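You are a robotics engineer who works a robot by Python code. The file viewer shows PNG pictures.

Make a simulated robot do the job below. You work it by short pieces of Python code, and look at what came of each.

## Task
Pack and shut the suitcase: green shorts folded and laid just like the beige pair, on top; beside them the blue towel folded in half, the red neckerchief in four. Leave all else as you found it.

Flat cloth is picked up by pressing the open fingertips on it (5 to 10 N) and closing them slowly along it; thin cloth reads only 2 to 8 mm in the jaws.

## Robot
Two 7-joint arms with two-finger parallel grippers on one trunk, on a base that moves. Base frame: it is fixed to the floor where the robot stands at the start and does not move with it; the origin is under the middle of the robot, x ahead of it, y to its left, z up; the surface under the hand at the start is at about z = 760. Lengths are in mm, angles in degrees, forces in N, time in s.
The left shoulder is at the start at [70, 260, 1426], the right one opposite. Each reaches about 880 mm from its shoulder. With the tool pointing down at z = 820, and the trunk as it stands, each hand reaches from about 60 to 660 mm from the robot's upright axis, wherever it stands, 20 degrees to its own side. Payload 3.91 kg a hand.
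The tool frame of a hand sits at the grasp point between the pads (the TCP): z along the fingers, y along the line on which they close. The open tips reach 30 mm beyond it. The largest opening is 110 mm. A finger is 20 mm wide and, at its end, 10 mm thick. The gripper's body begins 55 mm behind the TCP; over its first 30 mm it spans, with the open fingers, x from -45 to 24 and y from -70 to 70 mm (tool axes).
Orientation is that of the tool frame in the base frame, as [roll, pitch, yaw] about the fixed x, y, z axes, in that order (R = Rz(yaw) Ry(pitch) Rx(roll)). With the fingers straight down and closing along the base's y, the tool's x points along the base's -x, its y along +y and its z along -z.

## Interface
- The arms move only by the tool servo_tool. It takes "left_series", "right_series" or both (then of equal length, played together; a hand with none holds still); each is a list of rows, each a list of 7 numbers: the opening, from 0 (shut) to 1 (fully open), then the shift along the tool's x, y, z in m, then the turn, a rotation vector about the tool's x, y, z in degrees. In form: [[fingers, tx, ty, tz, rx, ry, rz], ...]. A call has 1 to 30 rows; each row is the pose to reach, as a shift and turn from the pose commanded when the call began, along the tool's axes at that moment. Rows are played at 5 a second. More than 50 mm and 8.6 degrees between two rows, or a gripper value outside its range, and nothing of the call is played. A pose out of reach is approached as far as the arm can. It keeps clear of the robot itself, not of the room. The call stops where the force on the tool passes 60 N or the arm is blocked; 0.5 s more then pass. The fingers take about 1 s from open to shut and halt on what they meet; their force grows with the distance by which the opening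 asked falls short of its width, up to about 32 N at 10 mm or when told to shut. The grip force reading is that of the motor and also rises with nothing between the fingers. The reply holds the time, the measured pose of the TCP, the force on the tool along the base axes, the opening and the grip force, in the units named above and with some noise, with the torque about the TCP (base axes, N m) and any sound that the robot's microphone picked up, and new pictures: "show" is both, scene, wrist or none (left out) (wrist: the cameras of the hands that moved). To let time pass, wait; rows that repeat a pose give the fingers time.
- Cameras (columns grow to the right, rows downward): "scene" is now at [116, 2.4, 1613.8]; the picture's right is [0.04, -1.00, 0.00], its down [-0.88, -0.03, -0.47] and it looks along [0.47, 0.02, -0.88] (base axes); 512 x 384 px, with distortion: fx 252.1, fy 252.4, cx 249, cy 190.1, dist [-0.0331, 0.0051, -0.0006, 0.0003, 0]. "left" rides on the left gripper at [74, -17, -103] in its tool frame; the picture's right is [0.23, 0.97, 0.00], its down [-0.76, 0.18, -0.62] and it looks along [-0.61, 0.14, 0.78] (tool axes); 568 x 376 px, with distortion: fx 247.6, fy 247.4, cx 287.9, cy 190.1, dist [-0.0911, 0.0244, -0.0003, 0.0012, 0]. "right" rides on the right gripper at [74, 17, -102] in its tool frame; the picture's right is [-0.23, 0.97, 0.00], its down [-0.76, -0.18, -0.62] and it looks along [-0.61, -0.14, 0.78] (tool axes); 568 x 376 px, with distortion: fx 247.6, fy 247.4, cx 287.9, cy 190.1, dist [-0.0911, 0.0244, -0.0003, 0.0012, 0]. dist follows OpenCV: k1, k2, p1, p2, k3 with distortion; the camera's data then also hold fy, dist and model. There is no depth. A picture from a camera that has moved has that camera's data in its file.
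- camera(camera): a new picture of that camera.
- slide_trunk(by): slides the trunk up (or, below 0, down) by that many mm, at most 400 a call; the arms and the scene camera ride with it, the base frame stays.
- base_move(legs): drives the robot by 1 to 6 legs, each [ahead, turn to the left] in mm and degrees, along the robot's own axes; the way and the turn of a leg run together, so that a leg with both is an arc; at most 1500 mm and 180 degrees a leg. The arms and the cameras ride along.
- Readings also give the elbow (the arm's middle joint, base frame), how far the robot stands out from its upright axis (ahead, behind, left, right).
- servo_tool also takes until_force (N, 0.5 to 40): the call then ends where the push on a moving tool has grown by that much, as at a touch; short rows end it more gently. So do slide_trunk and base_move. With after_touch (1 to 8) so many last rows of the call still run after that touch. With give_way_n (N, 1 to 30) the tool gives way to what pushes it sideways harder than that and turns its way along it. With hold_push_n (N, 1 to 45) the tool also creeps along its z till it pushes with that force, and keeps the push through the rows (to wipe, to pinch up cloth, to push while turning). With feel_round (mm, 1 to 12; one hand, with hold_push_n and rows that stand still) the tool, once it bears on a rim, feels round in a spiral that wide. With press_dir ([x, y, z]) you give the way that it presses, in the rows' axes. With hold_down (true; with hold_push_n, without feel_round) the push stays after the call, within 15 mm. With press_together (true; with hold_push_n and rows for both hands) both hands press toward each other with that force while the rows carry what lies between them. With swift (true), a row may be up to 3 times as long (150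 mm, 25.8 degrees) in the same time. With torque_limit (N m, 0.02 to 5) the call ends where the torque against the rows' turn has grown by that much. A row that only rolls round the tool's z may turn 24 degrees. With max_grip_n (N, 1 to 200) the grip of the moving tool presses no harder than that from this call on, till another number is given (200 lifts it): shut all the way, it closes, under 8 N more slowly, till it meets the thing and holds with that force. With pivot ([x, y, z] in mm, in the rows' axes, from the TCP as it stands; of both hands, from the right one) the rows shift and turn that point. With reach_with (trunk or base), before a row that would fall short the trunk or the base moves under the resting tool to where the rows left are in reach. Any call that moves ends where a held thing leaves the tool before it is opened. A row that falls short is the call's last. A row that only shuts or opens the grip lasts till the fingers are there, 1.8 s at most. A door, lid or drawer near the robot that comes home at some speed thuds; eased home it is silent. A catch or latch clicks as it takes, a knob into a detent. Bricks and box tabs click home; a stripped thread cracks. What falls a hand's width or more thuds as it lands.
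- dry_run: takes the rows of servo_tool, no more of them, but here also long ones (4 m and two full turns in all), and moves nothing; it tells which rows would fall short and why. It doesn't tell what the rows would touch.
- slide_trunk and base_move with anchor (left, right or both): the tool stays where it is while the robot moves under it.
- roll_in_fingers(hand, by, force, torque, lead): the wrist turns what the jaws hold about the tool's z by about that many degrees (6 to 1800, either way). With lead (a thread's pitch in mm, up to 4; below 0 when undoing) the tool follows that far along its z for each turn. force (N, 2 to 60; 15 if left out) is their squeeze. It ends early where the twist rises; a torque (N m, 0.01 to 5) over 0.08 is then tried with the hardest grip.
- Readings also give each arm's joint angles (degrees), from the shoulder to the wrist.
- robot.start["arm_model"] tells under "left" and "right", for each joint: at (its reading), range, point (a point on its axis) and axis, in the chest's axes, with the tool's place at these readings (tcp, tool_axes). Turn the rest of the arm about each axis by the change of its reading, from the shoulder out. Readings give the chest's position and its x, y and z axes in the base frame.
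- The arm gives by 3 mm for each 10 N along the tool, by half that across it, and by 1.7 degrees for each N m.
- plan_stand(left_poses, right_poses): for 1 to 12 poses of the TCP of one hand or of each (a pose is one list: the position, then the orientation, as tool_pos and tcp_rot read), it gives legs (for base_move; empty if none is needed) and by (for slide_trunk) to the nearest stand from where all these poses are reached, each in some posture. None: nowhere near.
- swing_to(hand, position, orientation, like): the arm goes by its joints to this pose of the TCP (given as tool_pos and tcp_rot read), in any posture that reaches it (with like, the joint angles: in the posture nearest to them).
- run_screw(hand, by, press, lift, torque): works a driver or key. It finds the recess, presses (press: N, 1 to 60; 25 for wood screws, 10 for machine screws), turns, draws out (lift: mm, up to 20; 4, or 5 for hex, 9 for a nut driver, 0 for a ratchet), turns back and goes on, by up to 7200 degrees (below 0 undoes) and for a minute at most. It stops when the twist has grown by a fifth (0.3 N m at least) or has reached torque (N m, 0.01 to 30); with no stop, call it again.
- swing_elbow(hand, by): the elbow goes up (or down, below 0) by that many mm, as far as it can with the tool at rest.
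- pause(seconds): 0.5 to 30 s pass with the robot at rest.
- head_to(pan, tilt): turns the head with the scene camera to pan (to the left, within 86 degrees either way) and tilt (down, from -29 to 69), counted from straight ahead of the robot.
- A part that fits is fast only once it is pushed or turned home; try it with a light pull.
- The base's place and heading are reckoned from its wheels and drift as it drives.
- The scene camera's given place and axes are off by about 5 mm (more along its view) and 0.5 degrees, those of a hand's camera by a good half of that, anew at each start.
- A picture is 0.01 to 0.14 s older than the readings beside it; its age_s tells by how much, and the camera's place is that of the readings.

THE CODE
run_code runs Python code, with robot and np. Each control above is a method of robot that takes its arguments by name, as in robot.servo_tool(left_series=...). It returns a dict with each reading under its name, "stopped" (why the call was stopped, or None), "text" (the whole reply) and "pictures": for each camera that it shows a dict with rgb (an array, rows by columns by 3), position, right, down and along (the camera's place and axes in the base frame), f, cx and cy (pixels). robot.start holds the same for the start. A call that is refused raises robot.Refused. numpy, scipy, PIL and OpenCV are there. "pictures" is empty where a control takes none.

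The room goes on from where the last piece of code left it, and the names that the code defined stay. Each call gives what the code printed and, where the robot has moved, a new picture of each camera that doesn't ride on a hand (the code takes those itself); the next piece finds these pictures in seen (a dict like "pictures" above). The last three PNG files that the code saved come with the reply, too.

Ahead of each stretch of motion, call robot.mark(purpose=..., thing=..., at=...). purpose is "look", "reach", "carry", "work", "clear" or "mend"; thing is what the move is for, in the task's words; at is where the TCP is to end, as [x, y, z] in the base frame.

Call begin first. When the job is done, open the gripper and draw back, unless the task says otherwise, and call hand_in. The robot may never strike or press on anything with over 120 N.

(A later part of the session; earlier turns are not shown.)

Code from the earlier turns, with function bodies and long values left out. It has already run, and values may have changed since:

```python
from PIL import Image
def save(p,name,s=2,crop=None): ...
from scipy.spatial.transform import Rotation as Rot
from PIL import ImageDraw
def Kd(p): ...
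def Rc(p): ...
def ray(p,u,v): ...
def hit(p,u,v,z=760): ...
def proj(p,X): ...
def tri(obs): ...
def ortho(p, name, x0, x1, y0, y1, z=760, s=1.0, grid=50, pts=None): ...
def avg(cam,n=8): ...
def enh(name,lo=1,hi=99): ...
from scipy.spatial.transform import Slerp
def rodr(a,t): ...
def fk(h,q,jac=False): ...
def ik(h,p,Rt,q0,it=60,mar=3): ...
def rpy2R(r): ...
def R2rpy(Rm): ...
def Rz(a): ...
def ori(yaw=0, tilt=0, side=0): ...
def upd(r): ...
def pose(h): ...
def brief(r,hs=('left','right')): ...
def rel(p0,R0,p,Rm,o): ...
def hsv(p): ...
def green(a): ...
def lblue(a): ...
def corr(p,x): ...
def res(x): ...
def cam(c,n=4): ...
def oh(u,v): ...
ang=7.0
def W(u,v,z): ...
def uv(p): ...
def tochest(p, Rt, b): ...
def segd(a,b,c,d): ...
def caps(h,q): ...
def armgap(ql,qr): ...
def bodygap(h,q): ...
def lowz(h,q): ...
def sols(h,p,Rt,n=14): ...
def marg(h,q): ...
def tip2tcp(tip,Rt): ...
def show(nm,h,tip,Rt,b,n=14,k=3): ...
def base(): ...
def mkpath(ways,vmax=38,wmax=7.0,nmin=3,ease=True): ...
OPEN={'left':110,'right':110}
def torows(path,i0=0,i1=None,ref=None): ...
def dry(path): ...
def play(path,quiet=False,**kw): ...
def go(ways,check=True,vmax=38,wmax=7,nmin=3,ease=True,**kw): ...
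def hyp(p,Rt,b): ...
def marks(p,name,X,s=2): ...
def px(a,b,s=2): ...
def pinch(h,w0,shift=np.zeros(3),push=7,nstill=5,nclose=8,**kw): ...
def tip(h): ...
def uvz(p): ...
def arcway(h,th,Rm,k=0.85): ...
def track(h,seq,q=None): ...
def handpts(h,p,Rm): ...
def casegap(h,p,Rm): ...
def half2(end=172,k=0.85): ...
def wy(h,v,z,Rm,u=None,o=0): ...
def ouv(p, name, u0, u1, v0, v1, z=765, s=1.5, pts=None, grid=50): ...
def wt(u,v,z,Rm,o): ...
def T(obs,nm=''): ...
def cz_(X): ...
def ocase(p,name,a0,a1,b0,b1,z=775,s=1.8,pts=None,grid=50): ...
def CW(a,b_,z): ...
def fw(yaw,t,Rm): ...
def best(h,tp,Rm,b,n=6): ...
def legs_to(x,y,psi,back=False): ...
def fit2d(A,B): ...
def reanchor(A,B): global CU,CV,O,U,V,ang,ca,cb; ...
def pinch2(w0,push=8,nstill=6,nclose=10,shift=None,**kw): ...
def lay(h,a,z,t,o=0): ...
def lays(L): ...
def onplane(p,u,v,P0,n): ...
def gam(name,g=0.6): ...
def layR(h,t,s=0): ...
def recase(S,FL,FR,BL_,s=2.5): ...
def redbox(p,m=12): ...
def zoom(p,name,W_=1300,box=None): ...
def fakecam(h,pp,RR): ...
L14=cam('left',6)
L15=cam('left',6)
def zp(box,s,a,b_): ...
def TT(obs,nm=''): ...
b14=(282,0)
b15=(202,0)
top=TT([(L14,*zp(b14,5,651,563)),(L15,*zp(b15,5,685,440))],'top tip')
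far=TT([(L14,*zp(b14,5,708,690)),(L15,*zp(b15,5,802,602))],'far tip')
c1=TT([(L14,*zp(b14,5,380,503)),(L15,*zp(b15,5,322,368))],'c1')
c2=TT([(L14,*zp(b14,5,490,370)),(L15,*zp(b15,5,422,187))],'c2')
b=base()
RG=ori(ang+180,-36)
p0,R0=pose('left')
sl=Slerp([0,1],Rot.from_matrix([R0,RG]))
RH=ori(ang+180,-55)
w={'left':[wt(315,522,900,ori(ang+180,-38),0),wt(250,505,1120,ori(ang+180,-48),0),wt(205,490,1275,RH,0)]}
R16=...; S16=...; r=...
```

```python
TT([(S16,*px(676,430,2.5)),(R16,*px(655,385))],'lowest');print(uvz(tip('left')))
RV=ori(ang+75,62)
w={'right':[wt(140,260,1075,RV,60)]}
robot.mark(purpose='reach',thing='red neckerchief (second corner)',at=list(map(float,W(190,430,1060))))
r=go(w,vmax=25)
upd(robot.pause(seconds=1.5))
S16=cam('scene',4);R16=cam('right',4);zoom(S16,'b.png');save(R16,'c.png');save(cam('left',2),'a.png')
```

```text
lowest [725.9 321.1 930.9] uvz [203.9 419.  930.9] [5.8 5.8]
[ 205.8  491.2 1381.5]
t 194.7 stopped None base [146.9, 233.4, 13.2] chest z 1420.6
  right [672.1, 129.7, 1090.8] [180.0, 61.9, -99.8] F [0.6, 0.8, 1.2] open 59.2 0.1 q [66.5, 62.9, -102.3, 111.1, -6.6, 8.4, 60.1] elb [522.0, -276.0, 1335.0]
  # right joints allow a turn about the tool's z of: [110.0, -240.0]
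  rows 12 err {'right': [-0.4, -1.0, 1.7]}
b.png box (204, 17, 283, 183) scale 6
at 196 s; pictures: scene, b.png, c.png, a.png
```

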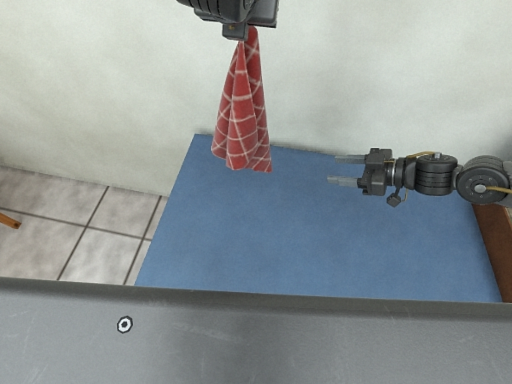

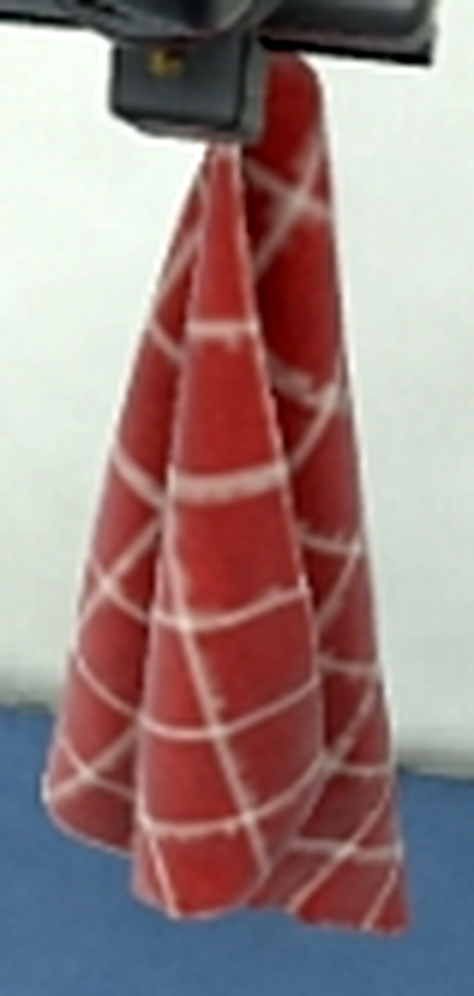

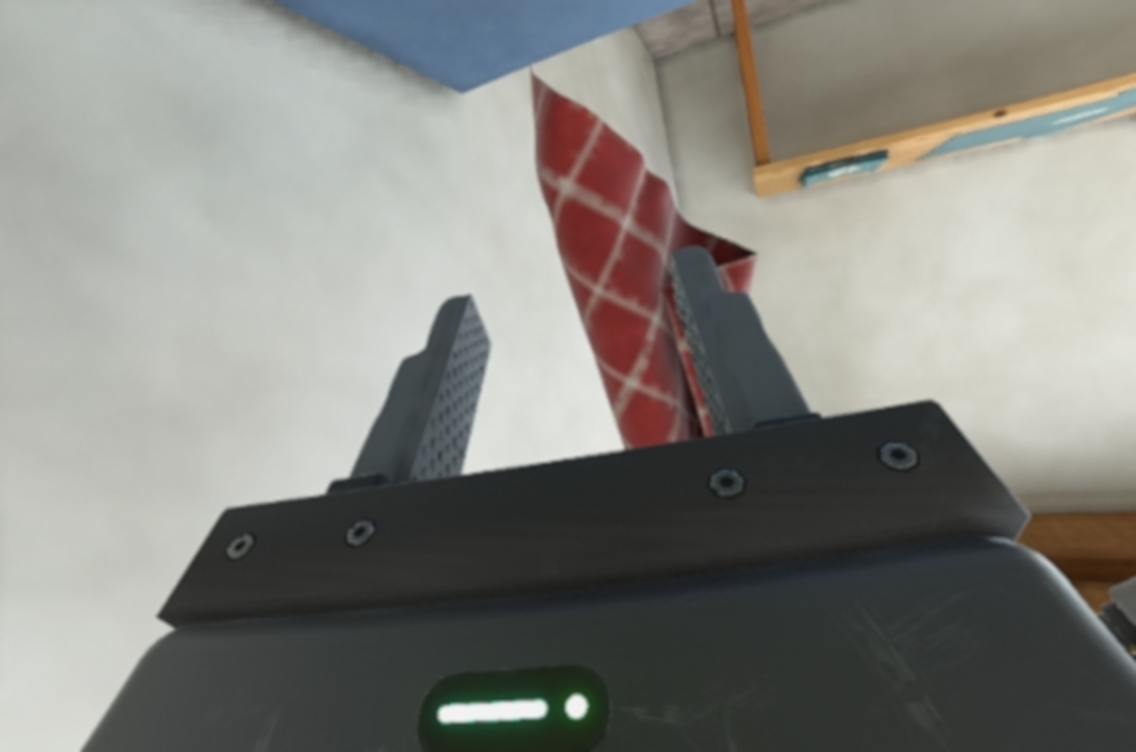

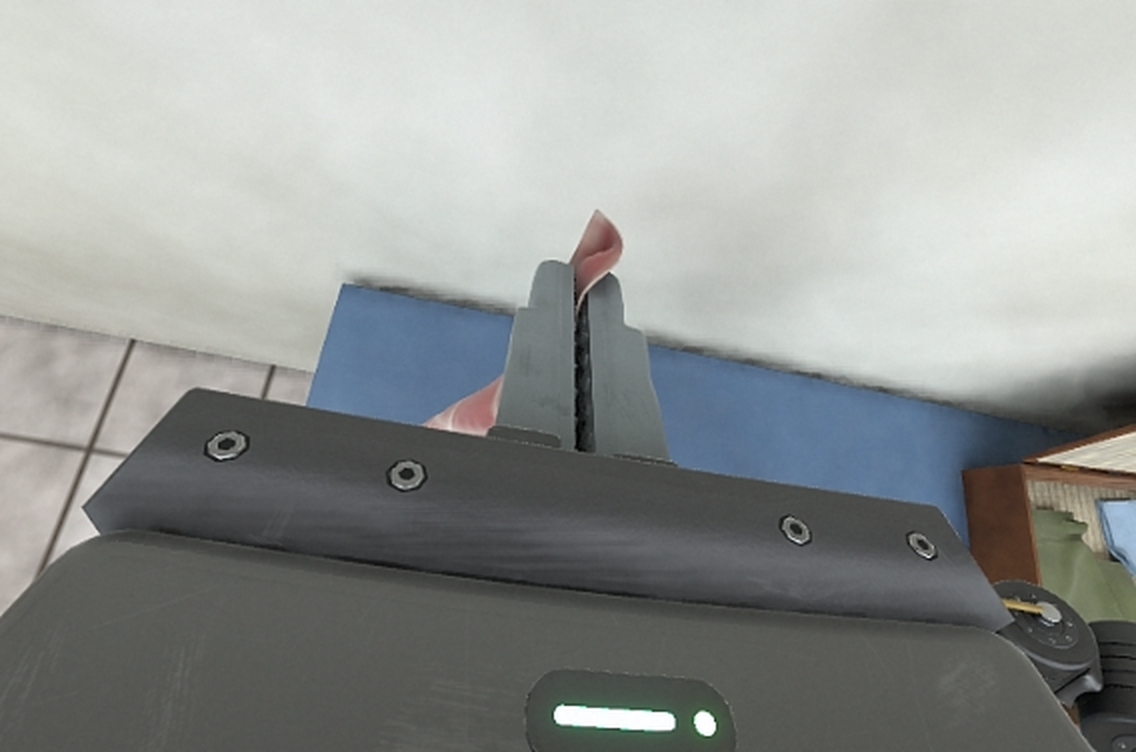

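```python
C_=TT([(S16,*zp((204,17),6,410,932)),(R16,*px(532,68))],'lowest');print(np.linalg.norm(C_-tip('left')))
TT([(S16,*zp((204,17),6,160,912)),(R16,*px(755,255))],'front pleat')
RV=ori(ang+72,66)
r=go({'right':[wt(120,330,1095,RV,110)]},vmax=20)
S17=cam('scene',4);R17=cam('right',6)
def rot180(name): Image.open(name).rotate(180).save(name)
save(R17,'c.png',2);zoom(R17,'b.png');rot180('b.png');zoom(S17,'a.png')
```

```text
lowest [721.3 311.3 933.1] uvz [198.5 409.7 933.1] [1.3 1.3]
456.85140930012426
front pleat [ 608.1  407.9 1068.2] uvz [  94.8  516.4 1068.2] [0.5 0.5]
t 197.6 stopped None base [146.9, 233.4, 13.2] chest z 1420.6
  right [643.6, 198.6, 1107.5] [179.9, 66.1, -102.4] F [0.7, 1.1, 1.2] open 110.0 0.0 q [63.8, 56.7, -101.7, 118.2, -0.2, -4.9, 61.4] elb [541.0, -247.0, 1312.0]
  # right joints allow a turn about the tool's z of: [110.0, -230.0]
  rows 5 err {'right': [-1.0, 0.7, 0.3]}
b.png box (213, 0, 371, 238) scale 4
a.png box (203, 17, 282, 183) scale 6
at 198 s; pictures: scene, c.png, b.png, a.png
```

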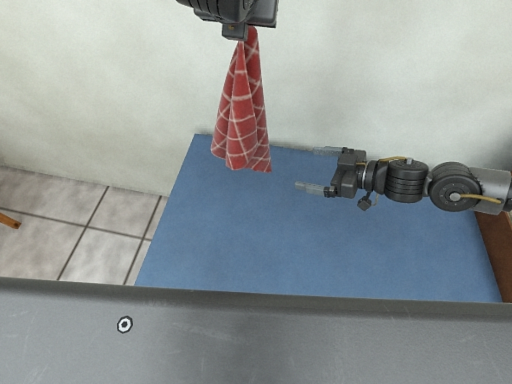

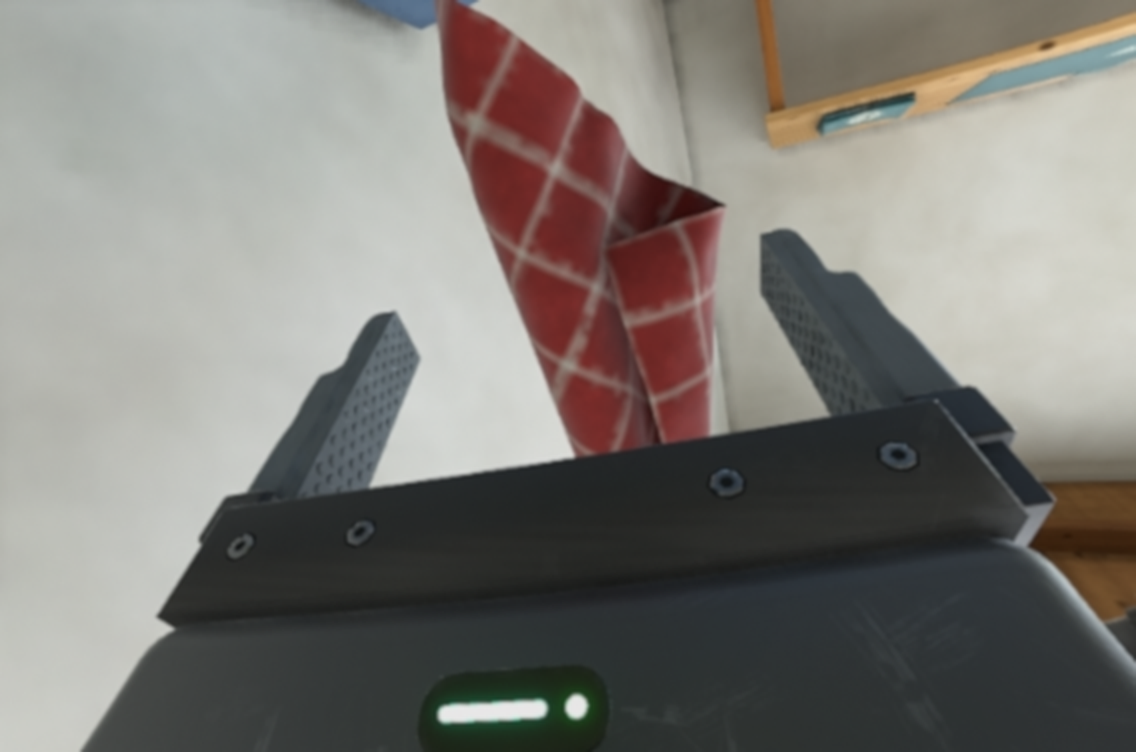

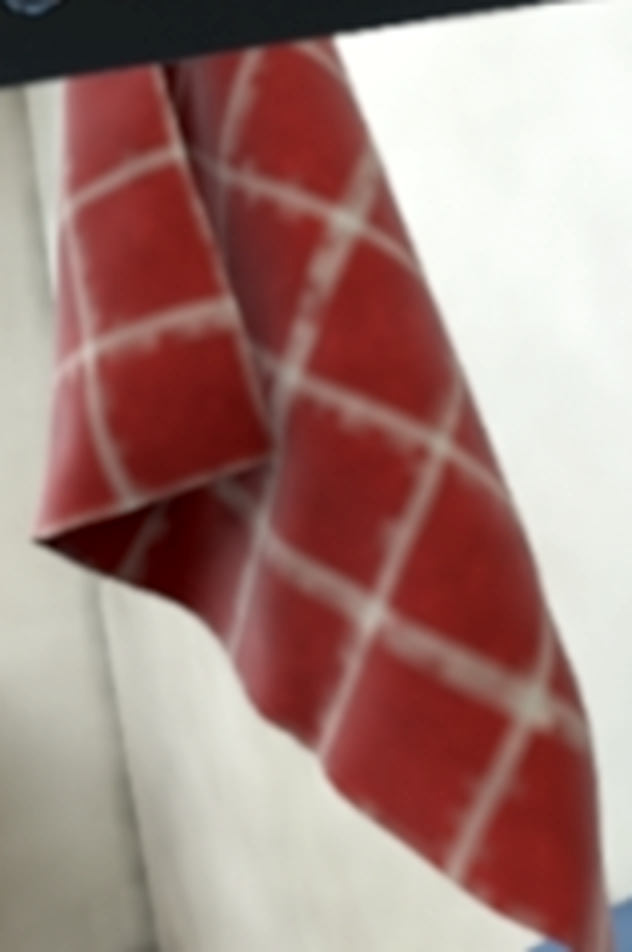

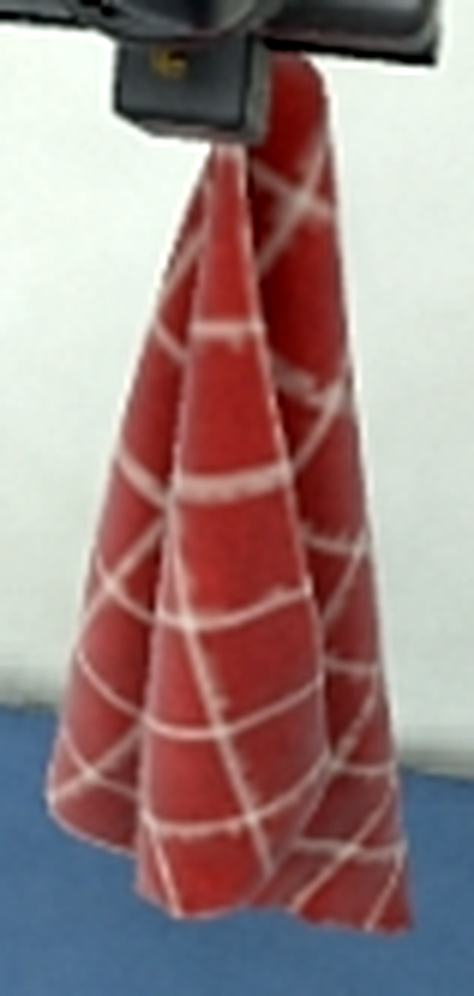

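```python
S17=cam('scene',16);R17=cam('right',10)
def epi(pa,ua,pb,name,box,s,ds):
    I=Image.fromarray(pb['rgb']).crop(box);I=I.resize((I.width*s,I.height*s),Image.BICUBIC);D=ImageDraw.Draw(I)
    for k,u_ in enumerate(ua):
        r_=ray(pa,*u_)
        for d in ds:
            X=np.array(pa['position'])+r_*d;u,v=proj(pb,X)[0];u=(u-box[0]+.5)*s;v=(v-box[1]+.5)*s
            D.ellipse([u-2,v-2,u+2,v+2],fill=[(0,255,0),(0,255,255),(255,255,0),(0,0,255),(255,0,255)][k])
            if d%40==0:D.text((u+3,v+3),str(d),fill=(255,255,255))
    I.save(name)
pts=[px(607,248),px(678,224),px(723,206),px(680,186),px(629,154)]
epi(R17,pts,S17,'a.png',(205,110,280,180),14,range(200,380,10))
epi(R17,pts,R16,'b.png',(290,70,400,170),10,range(200,380,10))
```

```text
at 198 s; pictures: a.png, b.png
```

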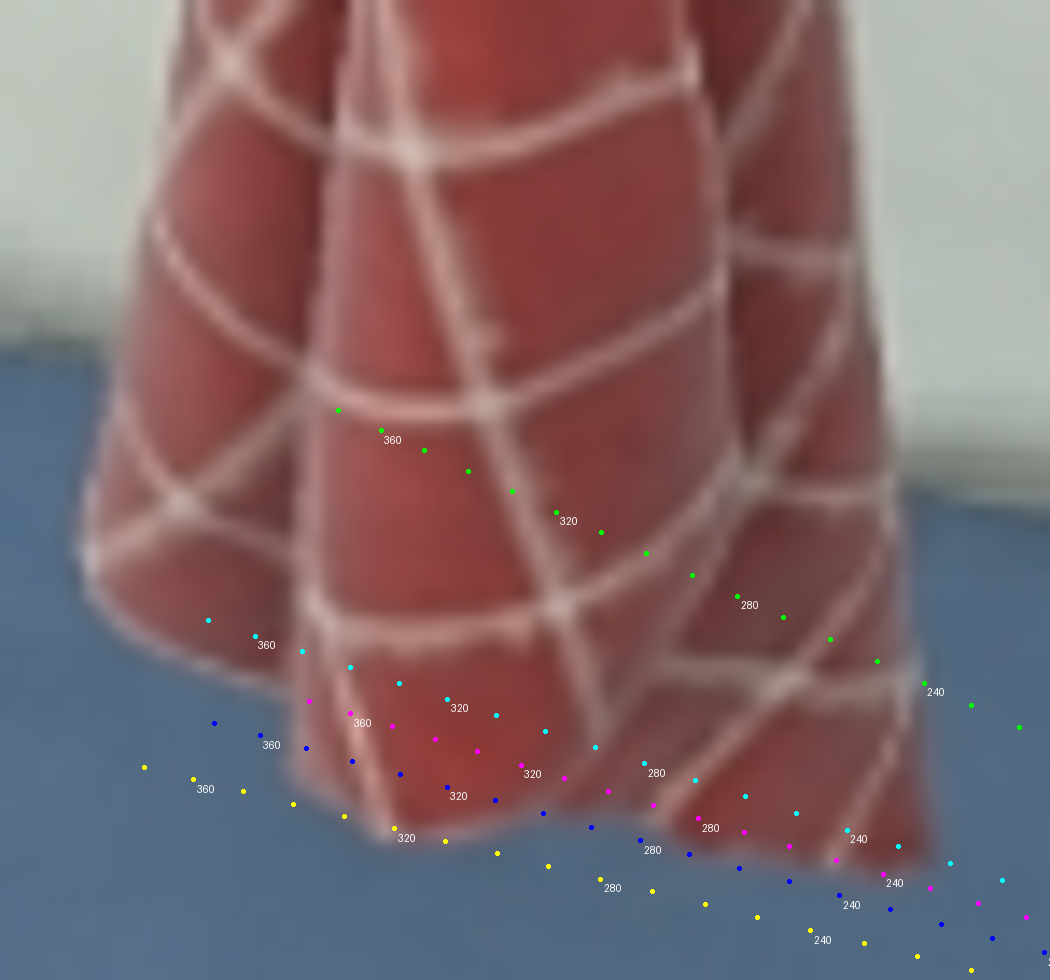

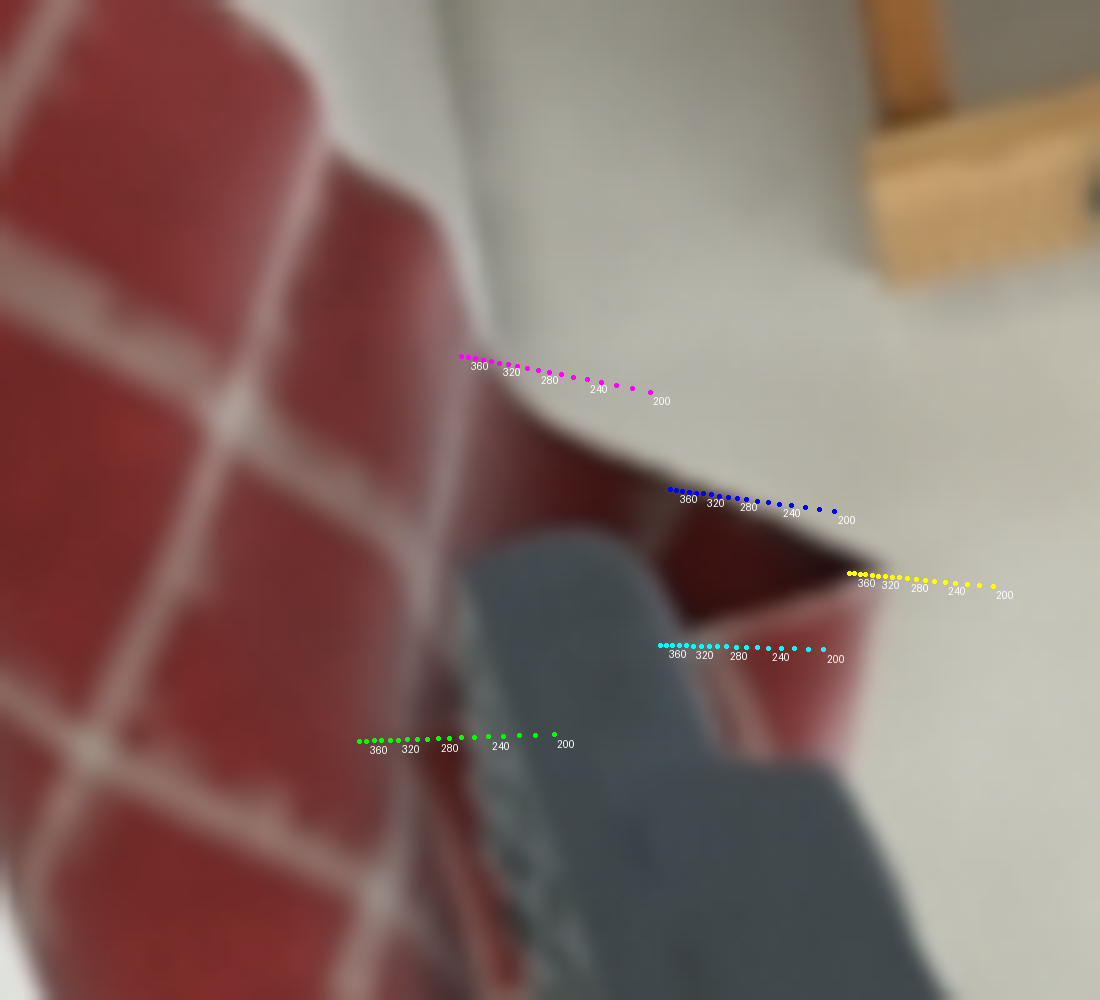

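```python
Pb={k:np.array(R17['position'])+ray(R17,*q)*d for k,q,d in zip(['B','E1','F','G1','G2'],pts,(289,289,320,335,320))}
b17=(205,110)
Pb['B1']=TT([(R17,*px(628,325)),(S17,*zp(b17,14,735,455))],'B up1')
Pb['E11']=TT([(R17,*px(699,297)),(S17,*zp(b17,14,556,608))],'E up1')
Pb['B2']=TT([(R17,*px(651,399)),(S17,*zp(b17,14,718,290))],'B up2')
Pb['E12']=TT([(R17,*px(711,372)),(S17,*zp(b17,14,483,406))],'E up2')
TT([(R17,*px(555,166)),(S17,*zp(b17,14,790,682))],'main');TT([(R17,*px(597,287)),(S17,*zp(b17,14,752,485))],'main2')
for k in Pb:print(k,uvz(Pb[k]))
d=Pb['B']-Pb['E1'];az=np.degrees(np.arctan2(d[1],d[0]));print('flap azimuth rel. ang',az-ang,np.linalg.norm(d))
b=base();A_=tip('left')
def rob(X,Y,z): return np.array([b[0],b[1],0])+Rz(b[2])@[X,Y,z]
print('A rob',tochest(A_,np.eye(3),b)[0])
for phi in(0,40,70,100):
  for X,Y in((590,30),(560,-80)):
    An=rob(X,Y,1385);Bn=An+Rz(phi)@(Pb['B']-A_);o=[]
    for tl in(55,35):
        o.append(best('left',An,ori(ang+180+phi,-tl),b))
    for e in(30,45):
      for up in(0,1):
        Rm=ori(az+phi,90+e) if not up else ori(az+phi+180,-(90+e))
        s=sols('right',*tochest(tip2tcp(Bn,Rm),Rm,b),10);s.sort(key=lambda q:-min(marg('right',q),bodygap('right',q)/2))
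        o.append((e,up,s[0].round().astype(int).tolist(),round(marg('right',s[0])),round(lowz('right',s[0])+b[3])) if s else None)
    print(phi,X,Y,o)
```

```text
B up1 [ 667.5  354.1 1123. ] uvz [ 148.9  457.3 1123. ] [0.2 0.2]
E up1 [ 629.   376.3 1117.1] uvz [ 112.7  483.  1117.1] [0.6 0.6]
B up2 [ 662.6  357.3 1169.1] uvz [ 144.3  461.  1169.1] [0.4 0.4]
E up2 [ 629.3  388.4 1165.9] uvz [ 114.1  495.  1165.9] [0.2 0.2]
main [ 688.6  345.  1031.8] uvz [ 169.1  446.3 1031.8] [0.5 0.5]
main2 [ 681.2  353.7 1098.9] uvz [ 162.5  455.7 1098.9] [0.1 0.1]
B [ 155.3  464.3 1078.9]
E1 [ 115.9  475.4 1074. ]
F [  94.9  510.1 1068.4]
G1 [ 120.1  520.2 1050.4]
G2 [ 142.1  496.4 1027.5]
B1 [ 148.9  457.3 1123. ]
E11 [ 112.7  483.  1117.1]
B2 [ 144.3  461.  1169.1]
E12 [ 114.1  495.  1165.9]
flap azimuth rel. ang -15.69054146196458 41.24276784548592
A rob [594.85714464  25.18663973 -38.13562312]
0 590 30 [7, 27, None, None, None, None]
0 560 -80 [6, 4, (30, 0, [6, -13, -48, 64, 81, 37, 14], 3, 916), (30, 1, [4, -14, -44, 66, 76, 40, -169], 3, 916), None, None]
40 590 30 [-99, 7, (30, 0, [22, 5, -80, 65, 72, 19, 35], 12, 897), (30, 1, [18, 5, -69, 69, 62, 25, -151], 21, 907), (45, 0, [20, -15, -43, 31, 72, 66, 51], 8, 871), (45, 1, [18, -12, -45, 38, 65, 64, -136], 11, 871)]
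40 560 -80 [-99, -99, (30, 0, [-4, 9, -28, 89, 17, 36, 9], 32, 916), (30, 1, [13, 20, -69, 83, 64, 25, -148], 20, 905), (45, 0, [14, 7, -57, 58, 73, 50, 50], 11, 863), (45, 1, [10, 7, -49, 63, 61, 54, -139], 23, 871)]
70 590 30 [-99, -99, (30, 0, [23, 15, -61, 67, 31, 43, 42], 38, 916), (30, 1, [28, 15, -72, 64, 45, 39, -128], 38, 913), (45, 0, [23, 1, -28, 45, -19, 72, 5], 24, 871), (45, 1, [24, 0, -44, 43, 27, 72, -139], 23, 871)]
70 560 -80 [-99, -99, (30, 0, [11, 23, -36, 78, 5, 49, 31], 46, 917), (30, 1, [20, 28, -63, 74, 41, 45, -127], 43, 916), (45, 0, [14, 12, -24, 60, -14, 71, 16], 35, 871), (45, 1, [16, 14, -39, 58, 24, 71, -135], 37, 871)]
100 590 30 [-99, -99, (30, 0, [42, 8, -57, 32, -10, 79, 36], 30, 917), (30, 1, [43, 7, -55, 29, -20, 80, -152], 20, 916), None, None]
100 560 -80 [-99, -99, (30, 0, [36, 22, -53, 46, -14, 80, 37], 35, 916), (30, 1, [35, 23, -54, 47, -6, 79, -137], 35, 916), (45, 0, [41, 5, -48, 10, 0, 108, 49], 7, 872), (45, 1, [41, 5, -48, 10, 0, 108, -131], 7, 872)]
at 198 s; pictures: none, as the robot has not moved
```

```python
def trackline(h,poses,q=None,n=6):
    p0,R0=pose(h);seq=[]
    for p,Rm in poses:
        sl=Slerp([0,1],Rot.from_matrix([R0,Rm]));seq+=[(p0+(p-p0)*f,sl(f).as_matrix(),base()) for f in np.linspace(0,1,n+1)[1:]];p0,R0=p,Rm
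    o=track(h,seq,q);return o[-1][0],max(e for _,e in o)
for phi in(40,55,70):
  for X,Y in((590,60),(560,150),(620,150),(560,240)):
    An=rob(X,Y,1385);Bn=An+Rz(phi)@(Pb['B']-A_);Rl=ori(ang+180+phi,-55)
    ql,el=trackline('left',[(tip2tcp(An,Rl),Rl)])
    Rm=ori(az+phi,90+38);qr,er=trackline('right',[(tip2tcp(Bn,Rm),Rm)])
    t=robot.dry_run(left_series=[rel(*pose('left'),tip2tcp(An,Rl),Rl,0)],right_series=[rel(*pose('right'),tip2tcp(Bn,Rm),Rm,.3)])['text']
    print(phi,X,Y,round(el),ql.round(),round(er),qr.round(),t[:150])
```

```text
40 590 60 0 [ 139.  -18. -124.   96.  -81.    5.   42.] 0 [ 22.  -9. -70.  40.  78.  37.  48.] every row is in reach
40 560 150 0 [ 142.   -6. -124.  116.  -81.   -0.   50.] 0 [ 14. -20. -49.  43.  51.  57.  21.] right hand would fall short: row 1 (row 1: the arm would meet the robot's body; short by 25.0 mm and 8.0 degrees; the last pose is in reach with the t
40 620 150 0 [ 136.   -4. -126.  102.  -81.   -4.   38.] 12 [ 18. -20. -35.  41.  26.  60.   5.] right hand would fall short: row 1 (row 1: the arm would meet the robot's body; short by 33.0 mm and 10.0 degrees; the last pose is in reach with the 
40 560 240 0 [ 142.    7. -128.  126.  -81.   -8.   48.] 49 [ 11. -20. -46.  53.  28.  53.  -3.] right hand would fall short: row 1 (row 1: the arm would meet the robot's body; short by 67.0 mm and 16.0 degrees; the last pose is in reach with the 
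55 590 60 25 [ 139.  -20. -127.   88.  -81.   15.   45.] 0 [ 25.  -1. -72.  45.  68.  41.  55.] left hand would fall short: row 1 (row 1: the arm would meet the robot's body; short by 5.0 mm and 18.0 degrees; no clear posture reaches the last pos
55 560 150 0 [ 142.  -14. -130.  105.  -81.   13.   54.] 0 [ 22. -14. -69.  35.  67.  47.  49.] right hand would fall short: row 1 (row 1: the arm would meet the robot's body; short by 10.0 mm and 3.0 degrees; the last pose is in reach with the t
55 620 150 0 [ 136.  -15. -135.   90.  -81.   11.   42.] 0 [ 28. -20. -45.  23.  44.  65.  36.] right hand would fall short: row 1 (row 1: the arm would meet the robot's body; short by 19.0 mm and 5.0 degrees; the last pose is in reach with the t
55 560 240 0 [ 143.   -2. -133.  116.  -81.    5.   54.] 17 [ 16. -20. -38.  45.   5.  57.  -6.] right hand would fall short: row 1 (row 1: the arm would meet the robot's body; short by 45.0 mm and 10.0 degrees; the last pose is in reach with the 
70 590 60 55 [ 138.  -20. -130.   83.  -81.   23.   50.] 0 [ 28.   1. -68.  41.  58.  54.  64.] left hand would fall short: row 1 (row 1: the arm would meet the robot's body; short by 6.0 mm and 34.0 degrees; no clear posture reaches the last pos
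70 560 150 10 [ 141.  -20. -137.   94.  -81.   26.   54.] 0 [ 27.  -9. -69.  36.  57.  54.  56.] left hand would fall short: row 1 (row 1: the arm would meet the robot's body; short by 31.0 mm and 21.0 degrees; no clear posture reaches the last po
70 620 150 17 [ 135.  -20. -142.   80.  -81.   23.   44.] 0 [ 35. -18. -45.  14.  31.  74.  41.] left hand would fall short: row 1 (row 1: the arm would meet the robot's body; short by 27.0 mm and 18.0 degrees; no clear posture reaches the last po
70 560 240 0 [ 141.  -10. -140.  104.  -81.   18.   56.] 0 [ 27. -20. -44.  29.  11.  66.  13.] right hand would fall short: row 1 (row 1: the arm would meet the robot's body; short by 33.0 mm and 7.0 degrees; the last pose is in reach with the t
at 198 s; pictures: scene
```

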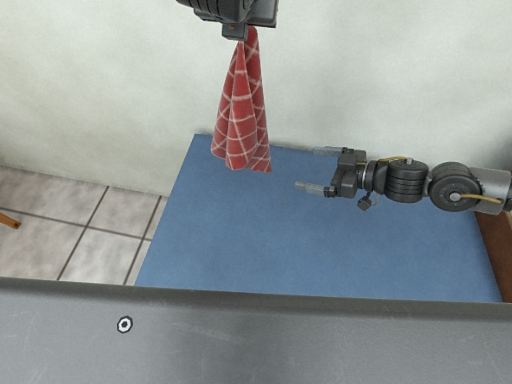

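```python
phi=40;An=rob(575,25,1385);Rl=Rz(phi)@pose('left')[1]
Bn=An+Rz(phi)@(Pb['B']-A_);RB=ori(az+phi+15,125)
w={'left':[(tip2tcp(An,Rl),Rl,0)],'right':[(tip2tcp(Bn-RB[:,2]*95-[0,0,25],RB),RB,34)]}
print(uvz(Bn),dry(mkpath({'left':w['left']*2,'right':w['right']+[(tip2tcp(Bn+[0,0,15],RB),RB,34)]})))
robot.mark(purpose='reach',thing='red neckerchief (second corner)',at=list(map(float,tip2tcp(Bn,RB))))
r=go(w,vmax=20,wmax=5)
if r:
    upd(robot.pause(seconds=2))
    S18=cam('scene',4);R18=cam('right',4)
    PX=[tip('left')+Rz(phi)@(Pb[k]-A_) for k in('B','E1','F','G1','G2')]
    marks(R18,'c.png',PX);marks(S18,'a.png',PX,3)
```

```text
[ 165.1  435.9 1081.4] left hand would fall short: row 10, 11, 12, 13, 14, 15, 16 (row 10: the arm would meet the robot's body; short by 1.0 mm and 3.0 degrees; no clear posture reaches the last pose from here; it does with the tool turned by [-6.0, -6.0, -12.0] degrees about the base axes; with reach_with the robot looks for a place from which the rows are in reach)
NOT MOVED: left hand would fall short: row 14, 15, 16, 17 (row 14: the arm would meet the robot's body; short by 2.0 mm and 3.0 degrees; no clear posture reaches the last pose from here; it does with the tool turned by [-6.0, -6.0, -12.0] degrees about the base axes; with reach_with the robot looks for a place from which the rows are in reach)
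at 198 s; pictures: scene
```

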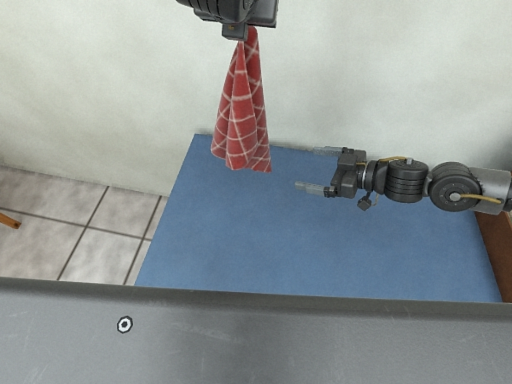

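```python
for phi,X,Y,Z in((40,590,65,1385),(38,585,70,1370),(35,590,65,1380),(35,580,50,1370)):
    An=rob(X,Y,Z);Rl=Rz(phi)@pose('left')[1]
    Bn=An+Rz(phi)@(Pb['B']-A_);RB=ori(az+phi+17,125)
    w={'left':[(tip2tcp(An,Rl),Rl,0)],'right':[(tip2tcp(Bn-RB[:,2]*95-[0,0,25],RB),RB,34)]}
    t=dry(mkpath({'left':w['left']*2,'right':w['right']+[(tip2tcp(Bn+[0,0,15],RB),RB,34)]},vmax=20,wmax=5));print(phi,X,Y,t[:160])
    if 'every row' in t:break
robot.mark(purpose='reach',thing='red neckerchief (second corner)',at=list(map(float,tip2tcp(Bn,RB))))
r=go(w,vmax=20,wmax=5) if 'every row' in t else None
if r:
    upd(robot.pause(seconds=2))
    S18=cam('scene',4);R18=cam('right',4)
    PX=[tip('left')+Rz(phi)@(Pb[k]-A_) for k in('B','E1','F','G1','G2')]
    marks(R18,'c.png',PX);marks(S18,'a.png',PX,3)
```

```text
40 590 65 every row is in reach
t 201.4 stopped None base [146.9, 233.4, 13.2] chest z 1420.5
  left [688.8, 413.6, 1402.5] [179.3, -54.9, 45.9] F [1.2, 1.2, 0.0] open 2.0 32.0 q [137.3, -16.2, -121.8, 95.4, -83.2, 3.6, 41.4] elb [428.0, 434.0, 1671.0]
  right [622.1, 301.8, 983.8] [0.1, 54.7, 46.4] F [0.8, 1.2, 1.3] open 33.2 0.1 q [13.4, -1.4, -61.1, 39.6, 67.7, 58.7, 57.5] elb [363.0, 56.0, 1057.0]
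  # left joints allow a turn about the tool's z of: [0.0, -130.0]
  # right joints allow a turn about the tool's z of: [240.0, -40.0]
  rows 16 err {'left': [-0.4, -0.5, 0.2], 'right': [1.3, -0.3, -0.9]}
at 203 s; pictures: scene, c.png, a.png
```

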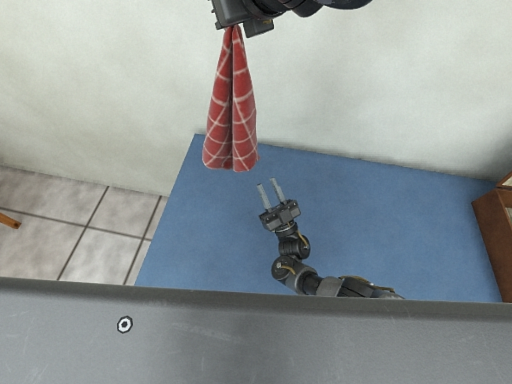

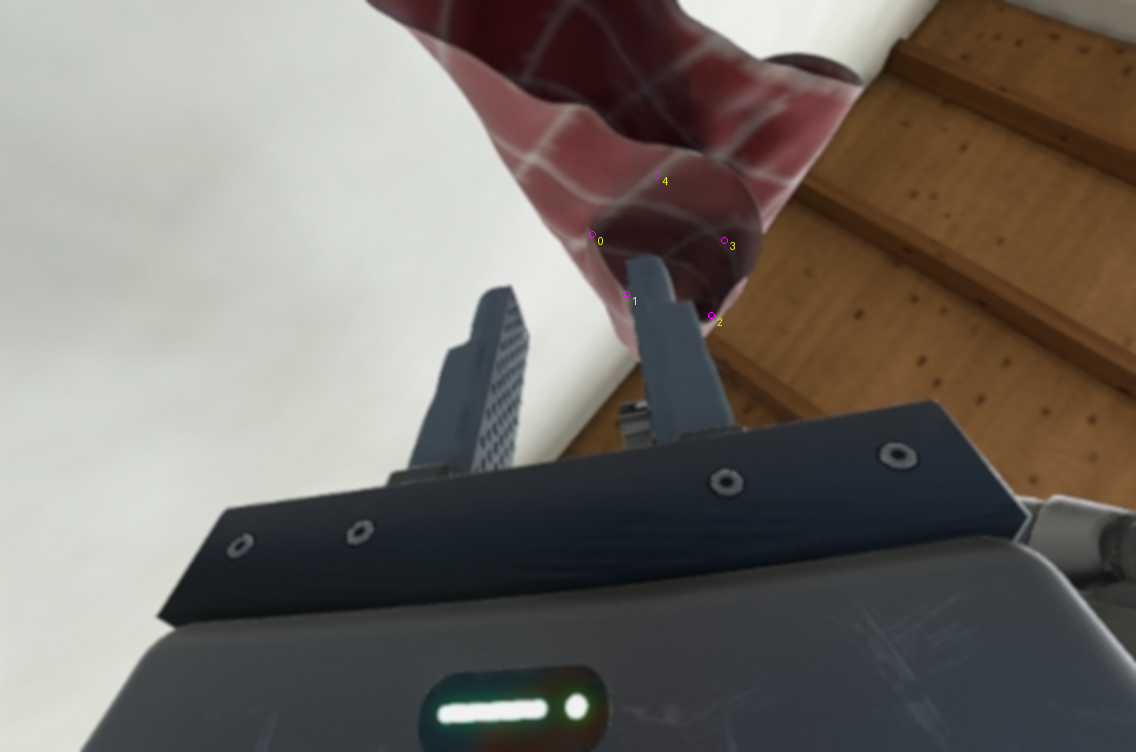

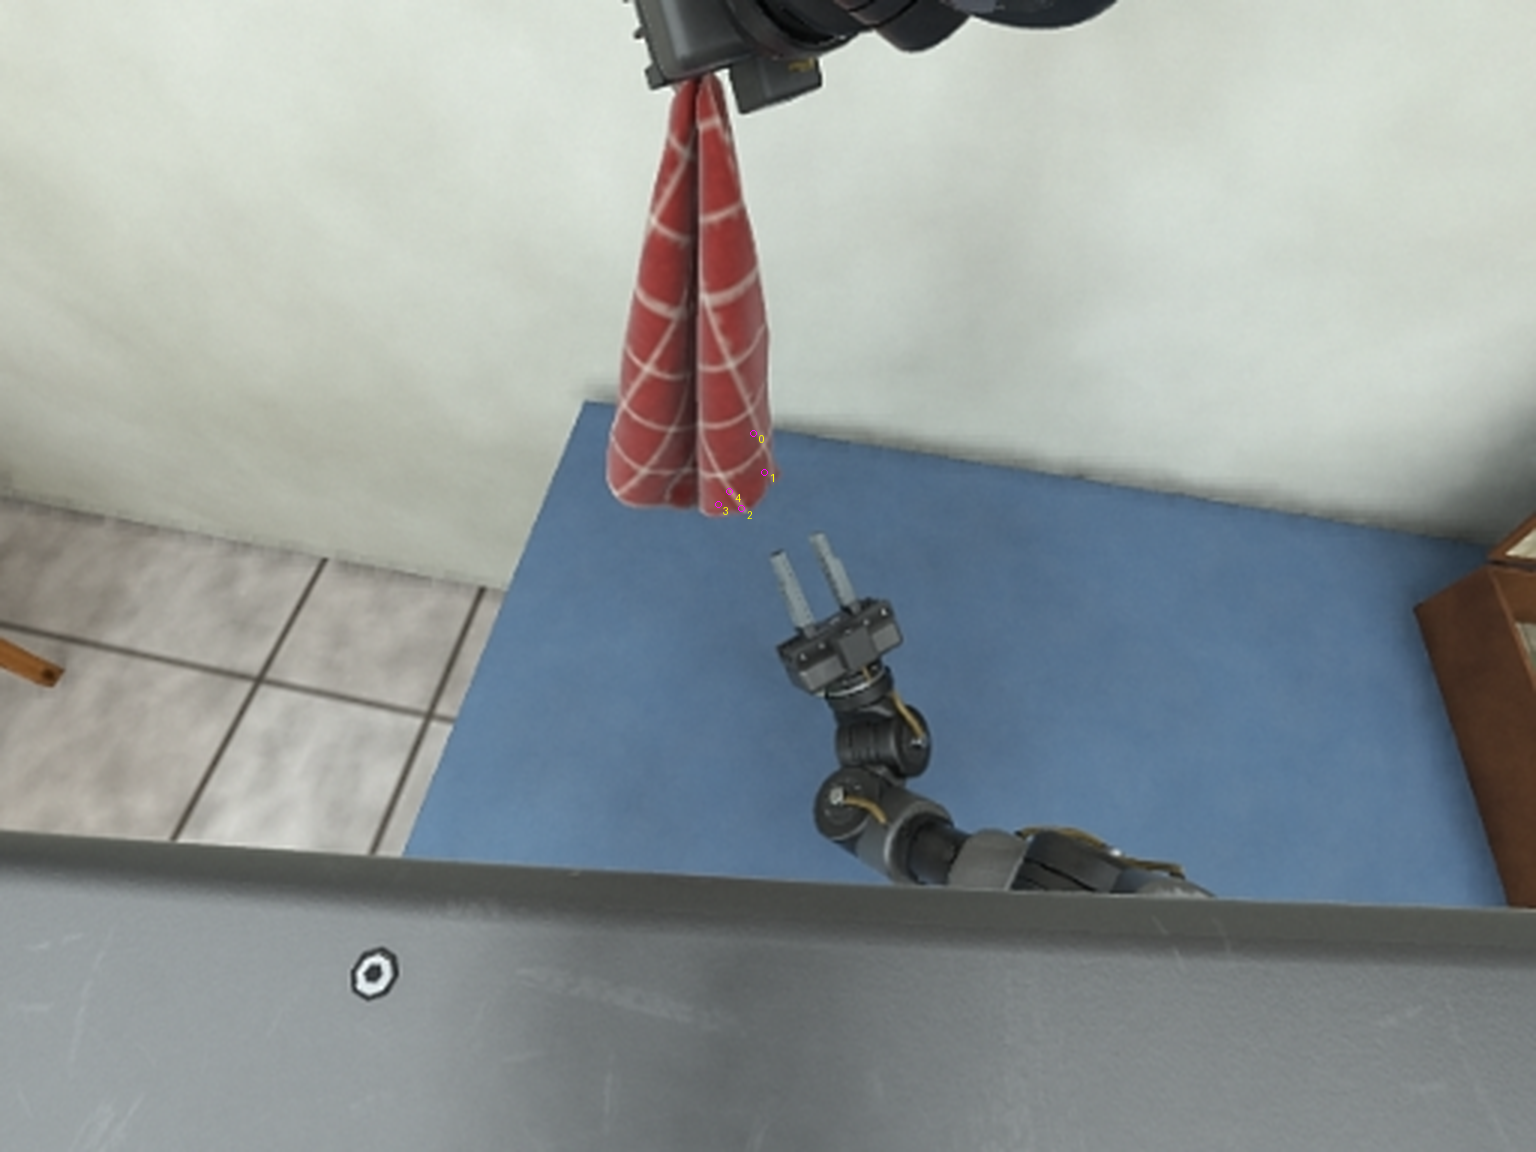

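```python
Bq=PX[0];fd=(PX[0]-PX[1]);fd[2]=0;fd/=np.linalg.norm(fd);fl=np.array([-fd[1],fd[0],0])
tgt=Bq-fd*9+fl*2+[0,0,20]
for e,da in((42,14),(38,16),(35,17)):
    RB=ori(az+phi+da,90+e)
    w={'right':[(tip2tcp(tgt-fd*22-[0,0,48],RB),RB,28),(tip2tcp(tgt-fd*6-[0,0,18],RB),RB,28),(tip2tcp(tgt,RB),RB,28)]}
    t=dry(mkpath(w,vmax=14));print(e,t[:100])
    if 'every row' in t:break
r=go(w,vmax=14)
S18=cam('scene',4);R18=cam('right',4);marks(R18,'c.png',PX);save(S18,'a.png',10,(190,100,300,200))
```

```text
42 every row is in reach
t 205.9 stopped None base [146.9, 233.4, 13.2] chest z 1420.4
  right [665.7, 359.0, 1081.4] [-0.3, 48.2, 43.6] F [1.1, 1.1, 1.3] open 27.0 0.1 q [20.8, -0.3, -66.1, 55.0, 60.9, 45.9, 43.8] elb [407.0, 60.0, 1071.1]
  # right joints allow a turn about the tool's z of: [180.0, -230.0]
  rows 11 err {'right': [-0.2, 0.6, -0.1]}
at 206 s; pictures: scene, c.png, a.png
```

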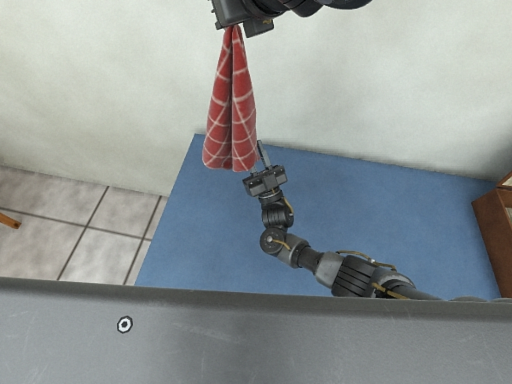

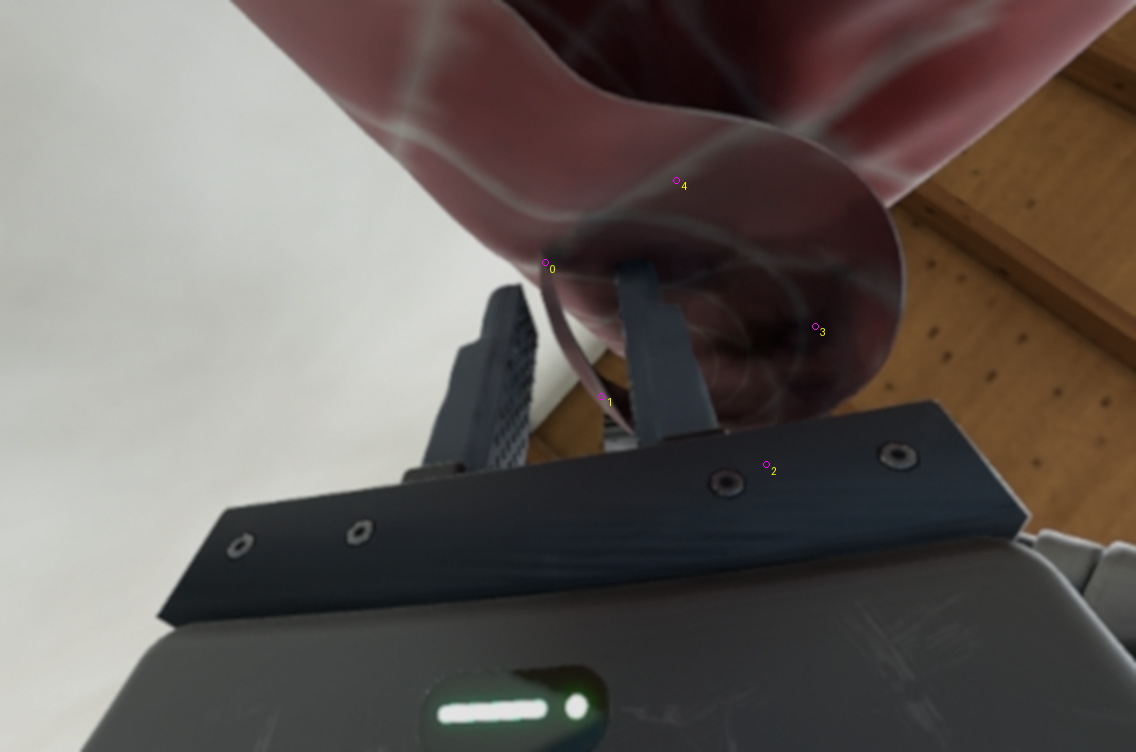

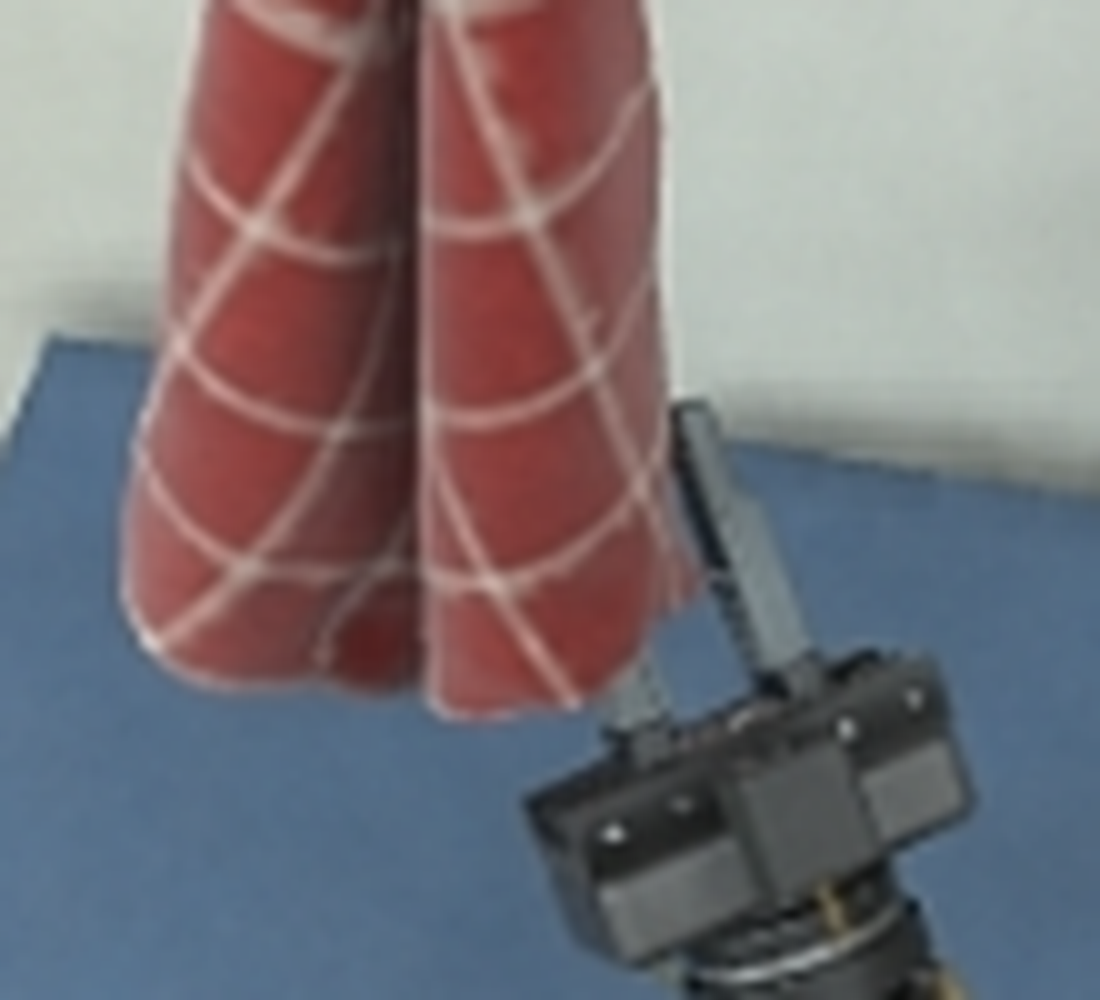

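```python
robot.mark(purpose='work',thing='red neckerchief (take the second corner)',at=list(map(float,pose('right')[0])))
p0,R0=pose('right');r=upd(robot.servo_tool(right_series=[rel(p0,R0,p0,R0,o/110) for o in(18,8,0,0)]));OPEN['right']=0;brief(r,('right',))
save(cam('right',2),'c.png')
A0_,B0_=tip('left'),tip('right');print(np.linalg.norm(A0_-B0_))
fa=b[2]-10;Fd=Rz(fa)@[1,0,0];Ld=Rz(fa)@[0,1,0];Z=np.array([0,0,1.])
Q=np.array([Fd,-Z,Ld]).T@np.array([fd,fl,Z]);Rn=Q@pose('right')[1];zt=Rn[:,2];ax=np.cross(Z,zt);ax/=np.linalg.norm(ax)
RBn=rodr(ax,np.radians(25))@Rn;print(RBn.round(2),np.degrees(Rot.from_matrix(pose('right')[1].T@RBn).magnitude()))
RAn=ori(fa+180+30,-42)
Cn=rob(590,-20,0);Dh=285
def spread(n=6):
    A1=Cn+Ld*Dh/2+Z*1215;B1=Cn-Ld*Dh/2+Z*1215;m0=(A0_+B0_)/2;m1=(A1+B1)/2;d0=A0_-B0_;d1=A1-B1
    sl={'left':Slerp([0,1],Rot.from_matrix([pose('left')[1],RAn])),'right':Slerp([0,1],Rot.from_matrix([pose('right')[1],RBn]))};w={'left':[],'right':[]}
    for f in np.linspace(0,1,n+1)[1:]:
        d=d0*(1-f)+d1*f;d=d/np.linalg.norm(d)*(np.linalg.norm(d0)*(1-f)+Dh*f-12*np.sin(np.pi*f));m=m0*(1-f)+m1*f
        for h,sg in(('left',1),('right',-1)):
            Rm=sl[h](f).as_matrix();w[h].append((tip2tcp(m+sg*d/2,Rm),Rm,0))
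    return w
w=spread();print(dry(mkpath(w,vmax=20,wmax=6)))
for h in w:print([(q.round().tolist(),round(e)) for q,e in track(h,[(p,Rm,base()) for p,Rm,_ in w[h]])][-1])
```

```text
t 216.9 stopped None base [146.9, 233.4, 13.2] chest z 1420.4
  right [665.7, 358.6, 1081.5] [-0.3, 48.2, 43.6] F [0.8, 1.2, 1.3] open 1.9 17.1 q [20.8, -0.2, -66.1, 55.2, 60.8, 45.8, 43.8] elb [407.0, 59.0, 1071.0]
  # right joints allow a turn about the tool's z of: [180.0, -230.0]
290.3837067913856
[[ 0.64 -0.52  0.57]
 [-0.75 -0.3   0.58]
 [-0.13 -0.8  -0.58]] 106.7288161755956
every row is in reach
([120.0, -2.0, -130.0, 106.0, -67.0, -16.0, 34.0], 0)
([94.0, 50.0, -102.0, 130.0, -35.0, -38.0, 38.0], 0)
at 217 s; pictures: scene, c.png
```

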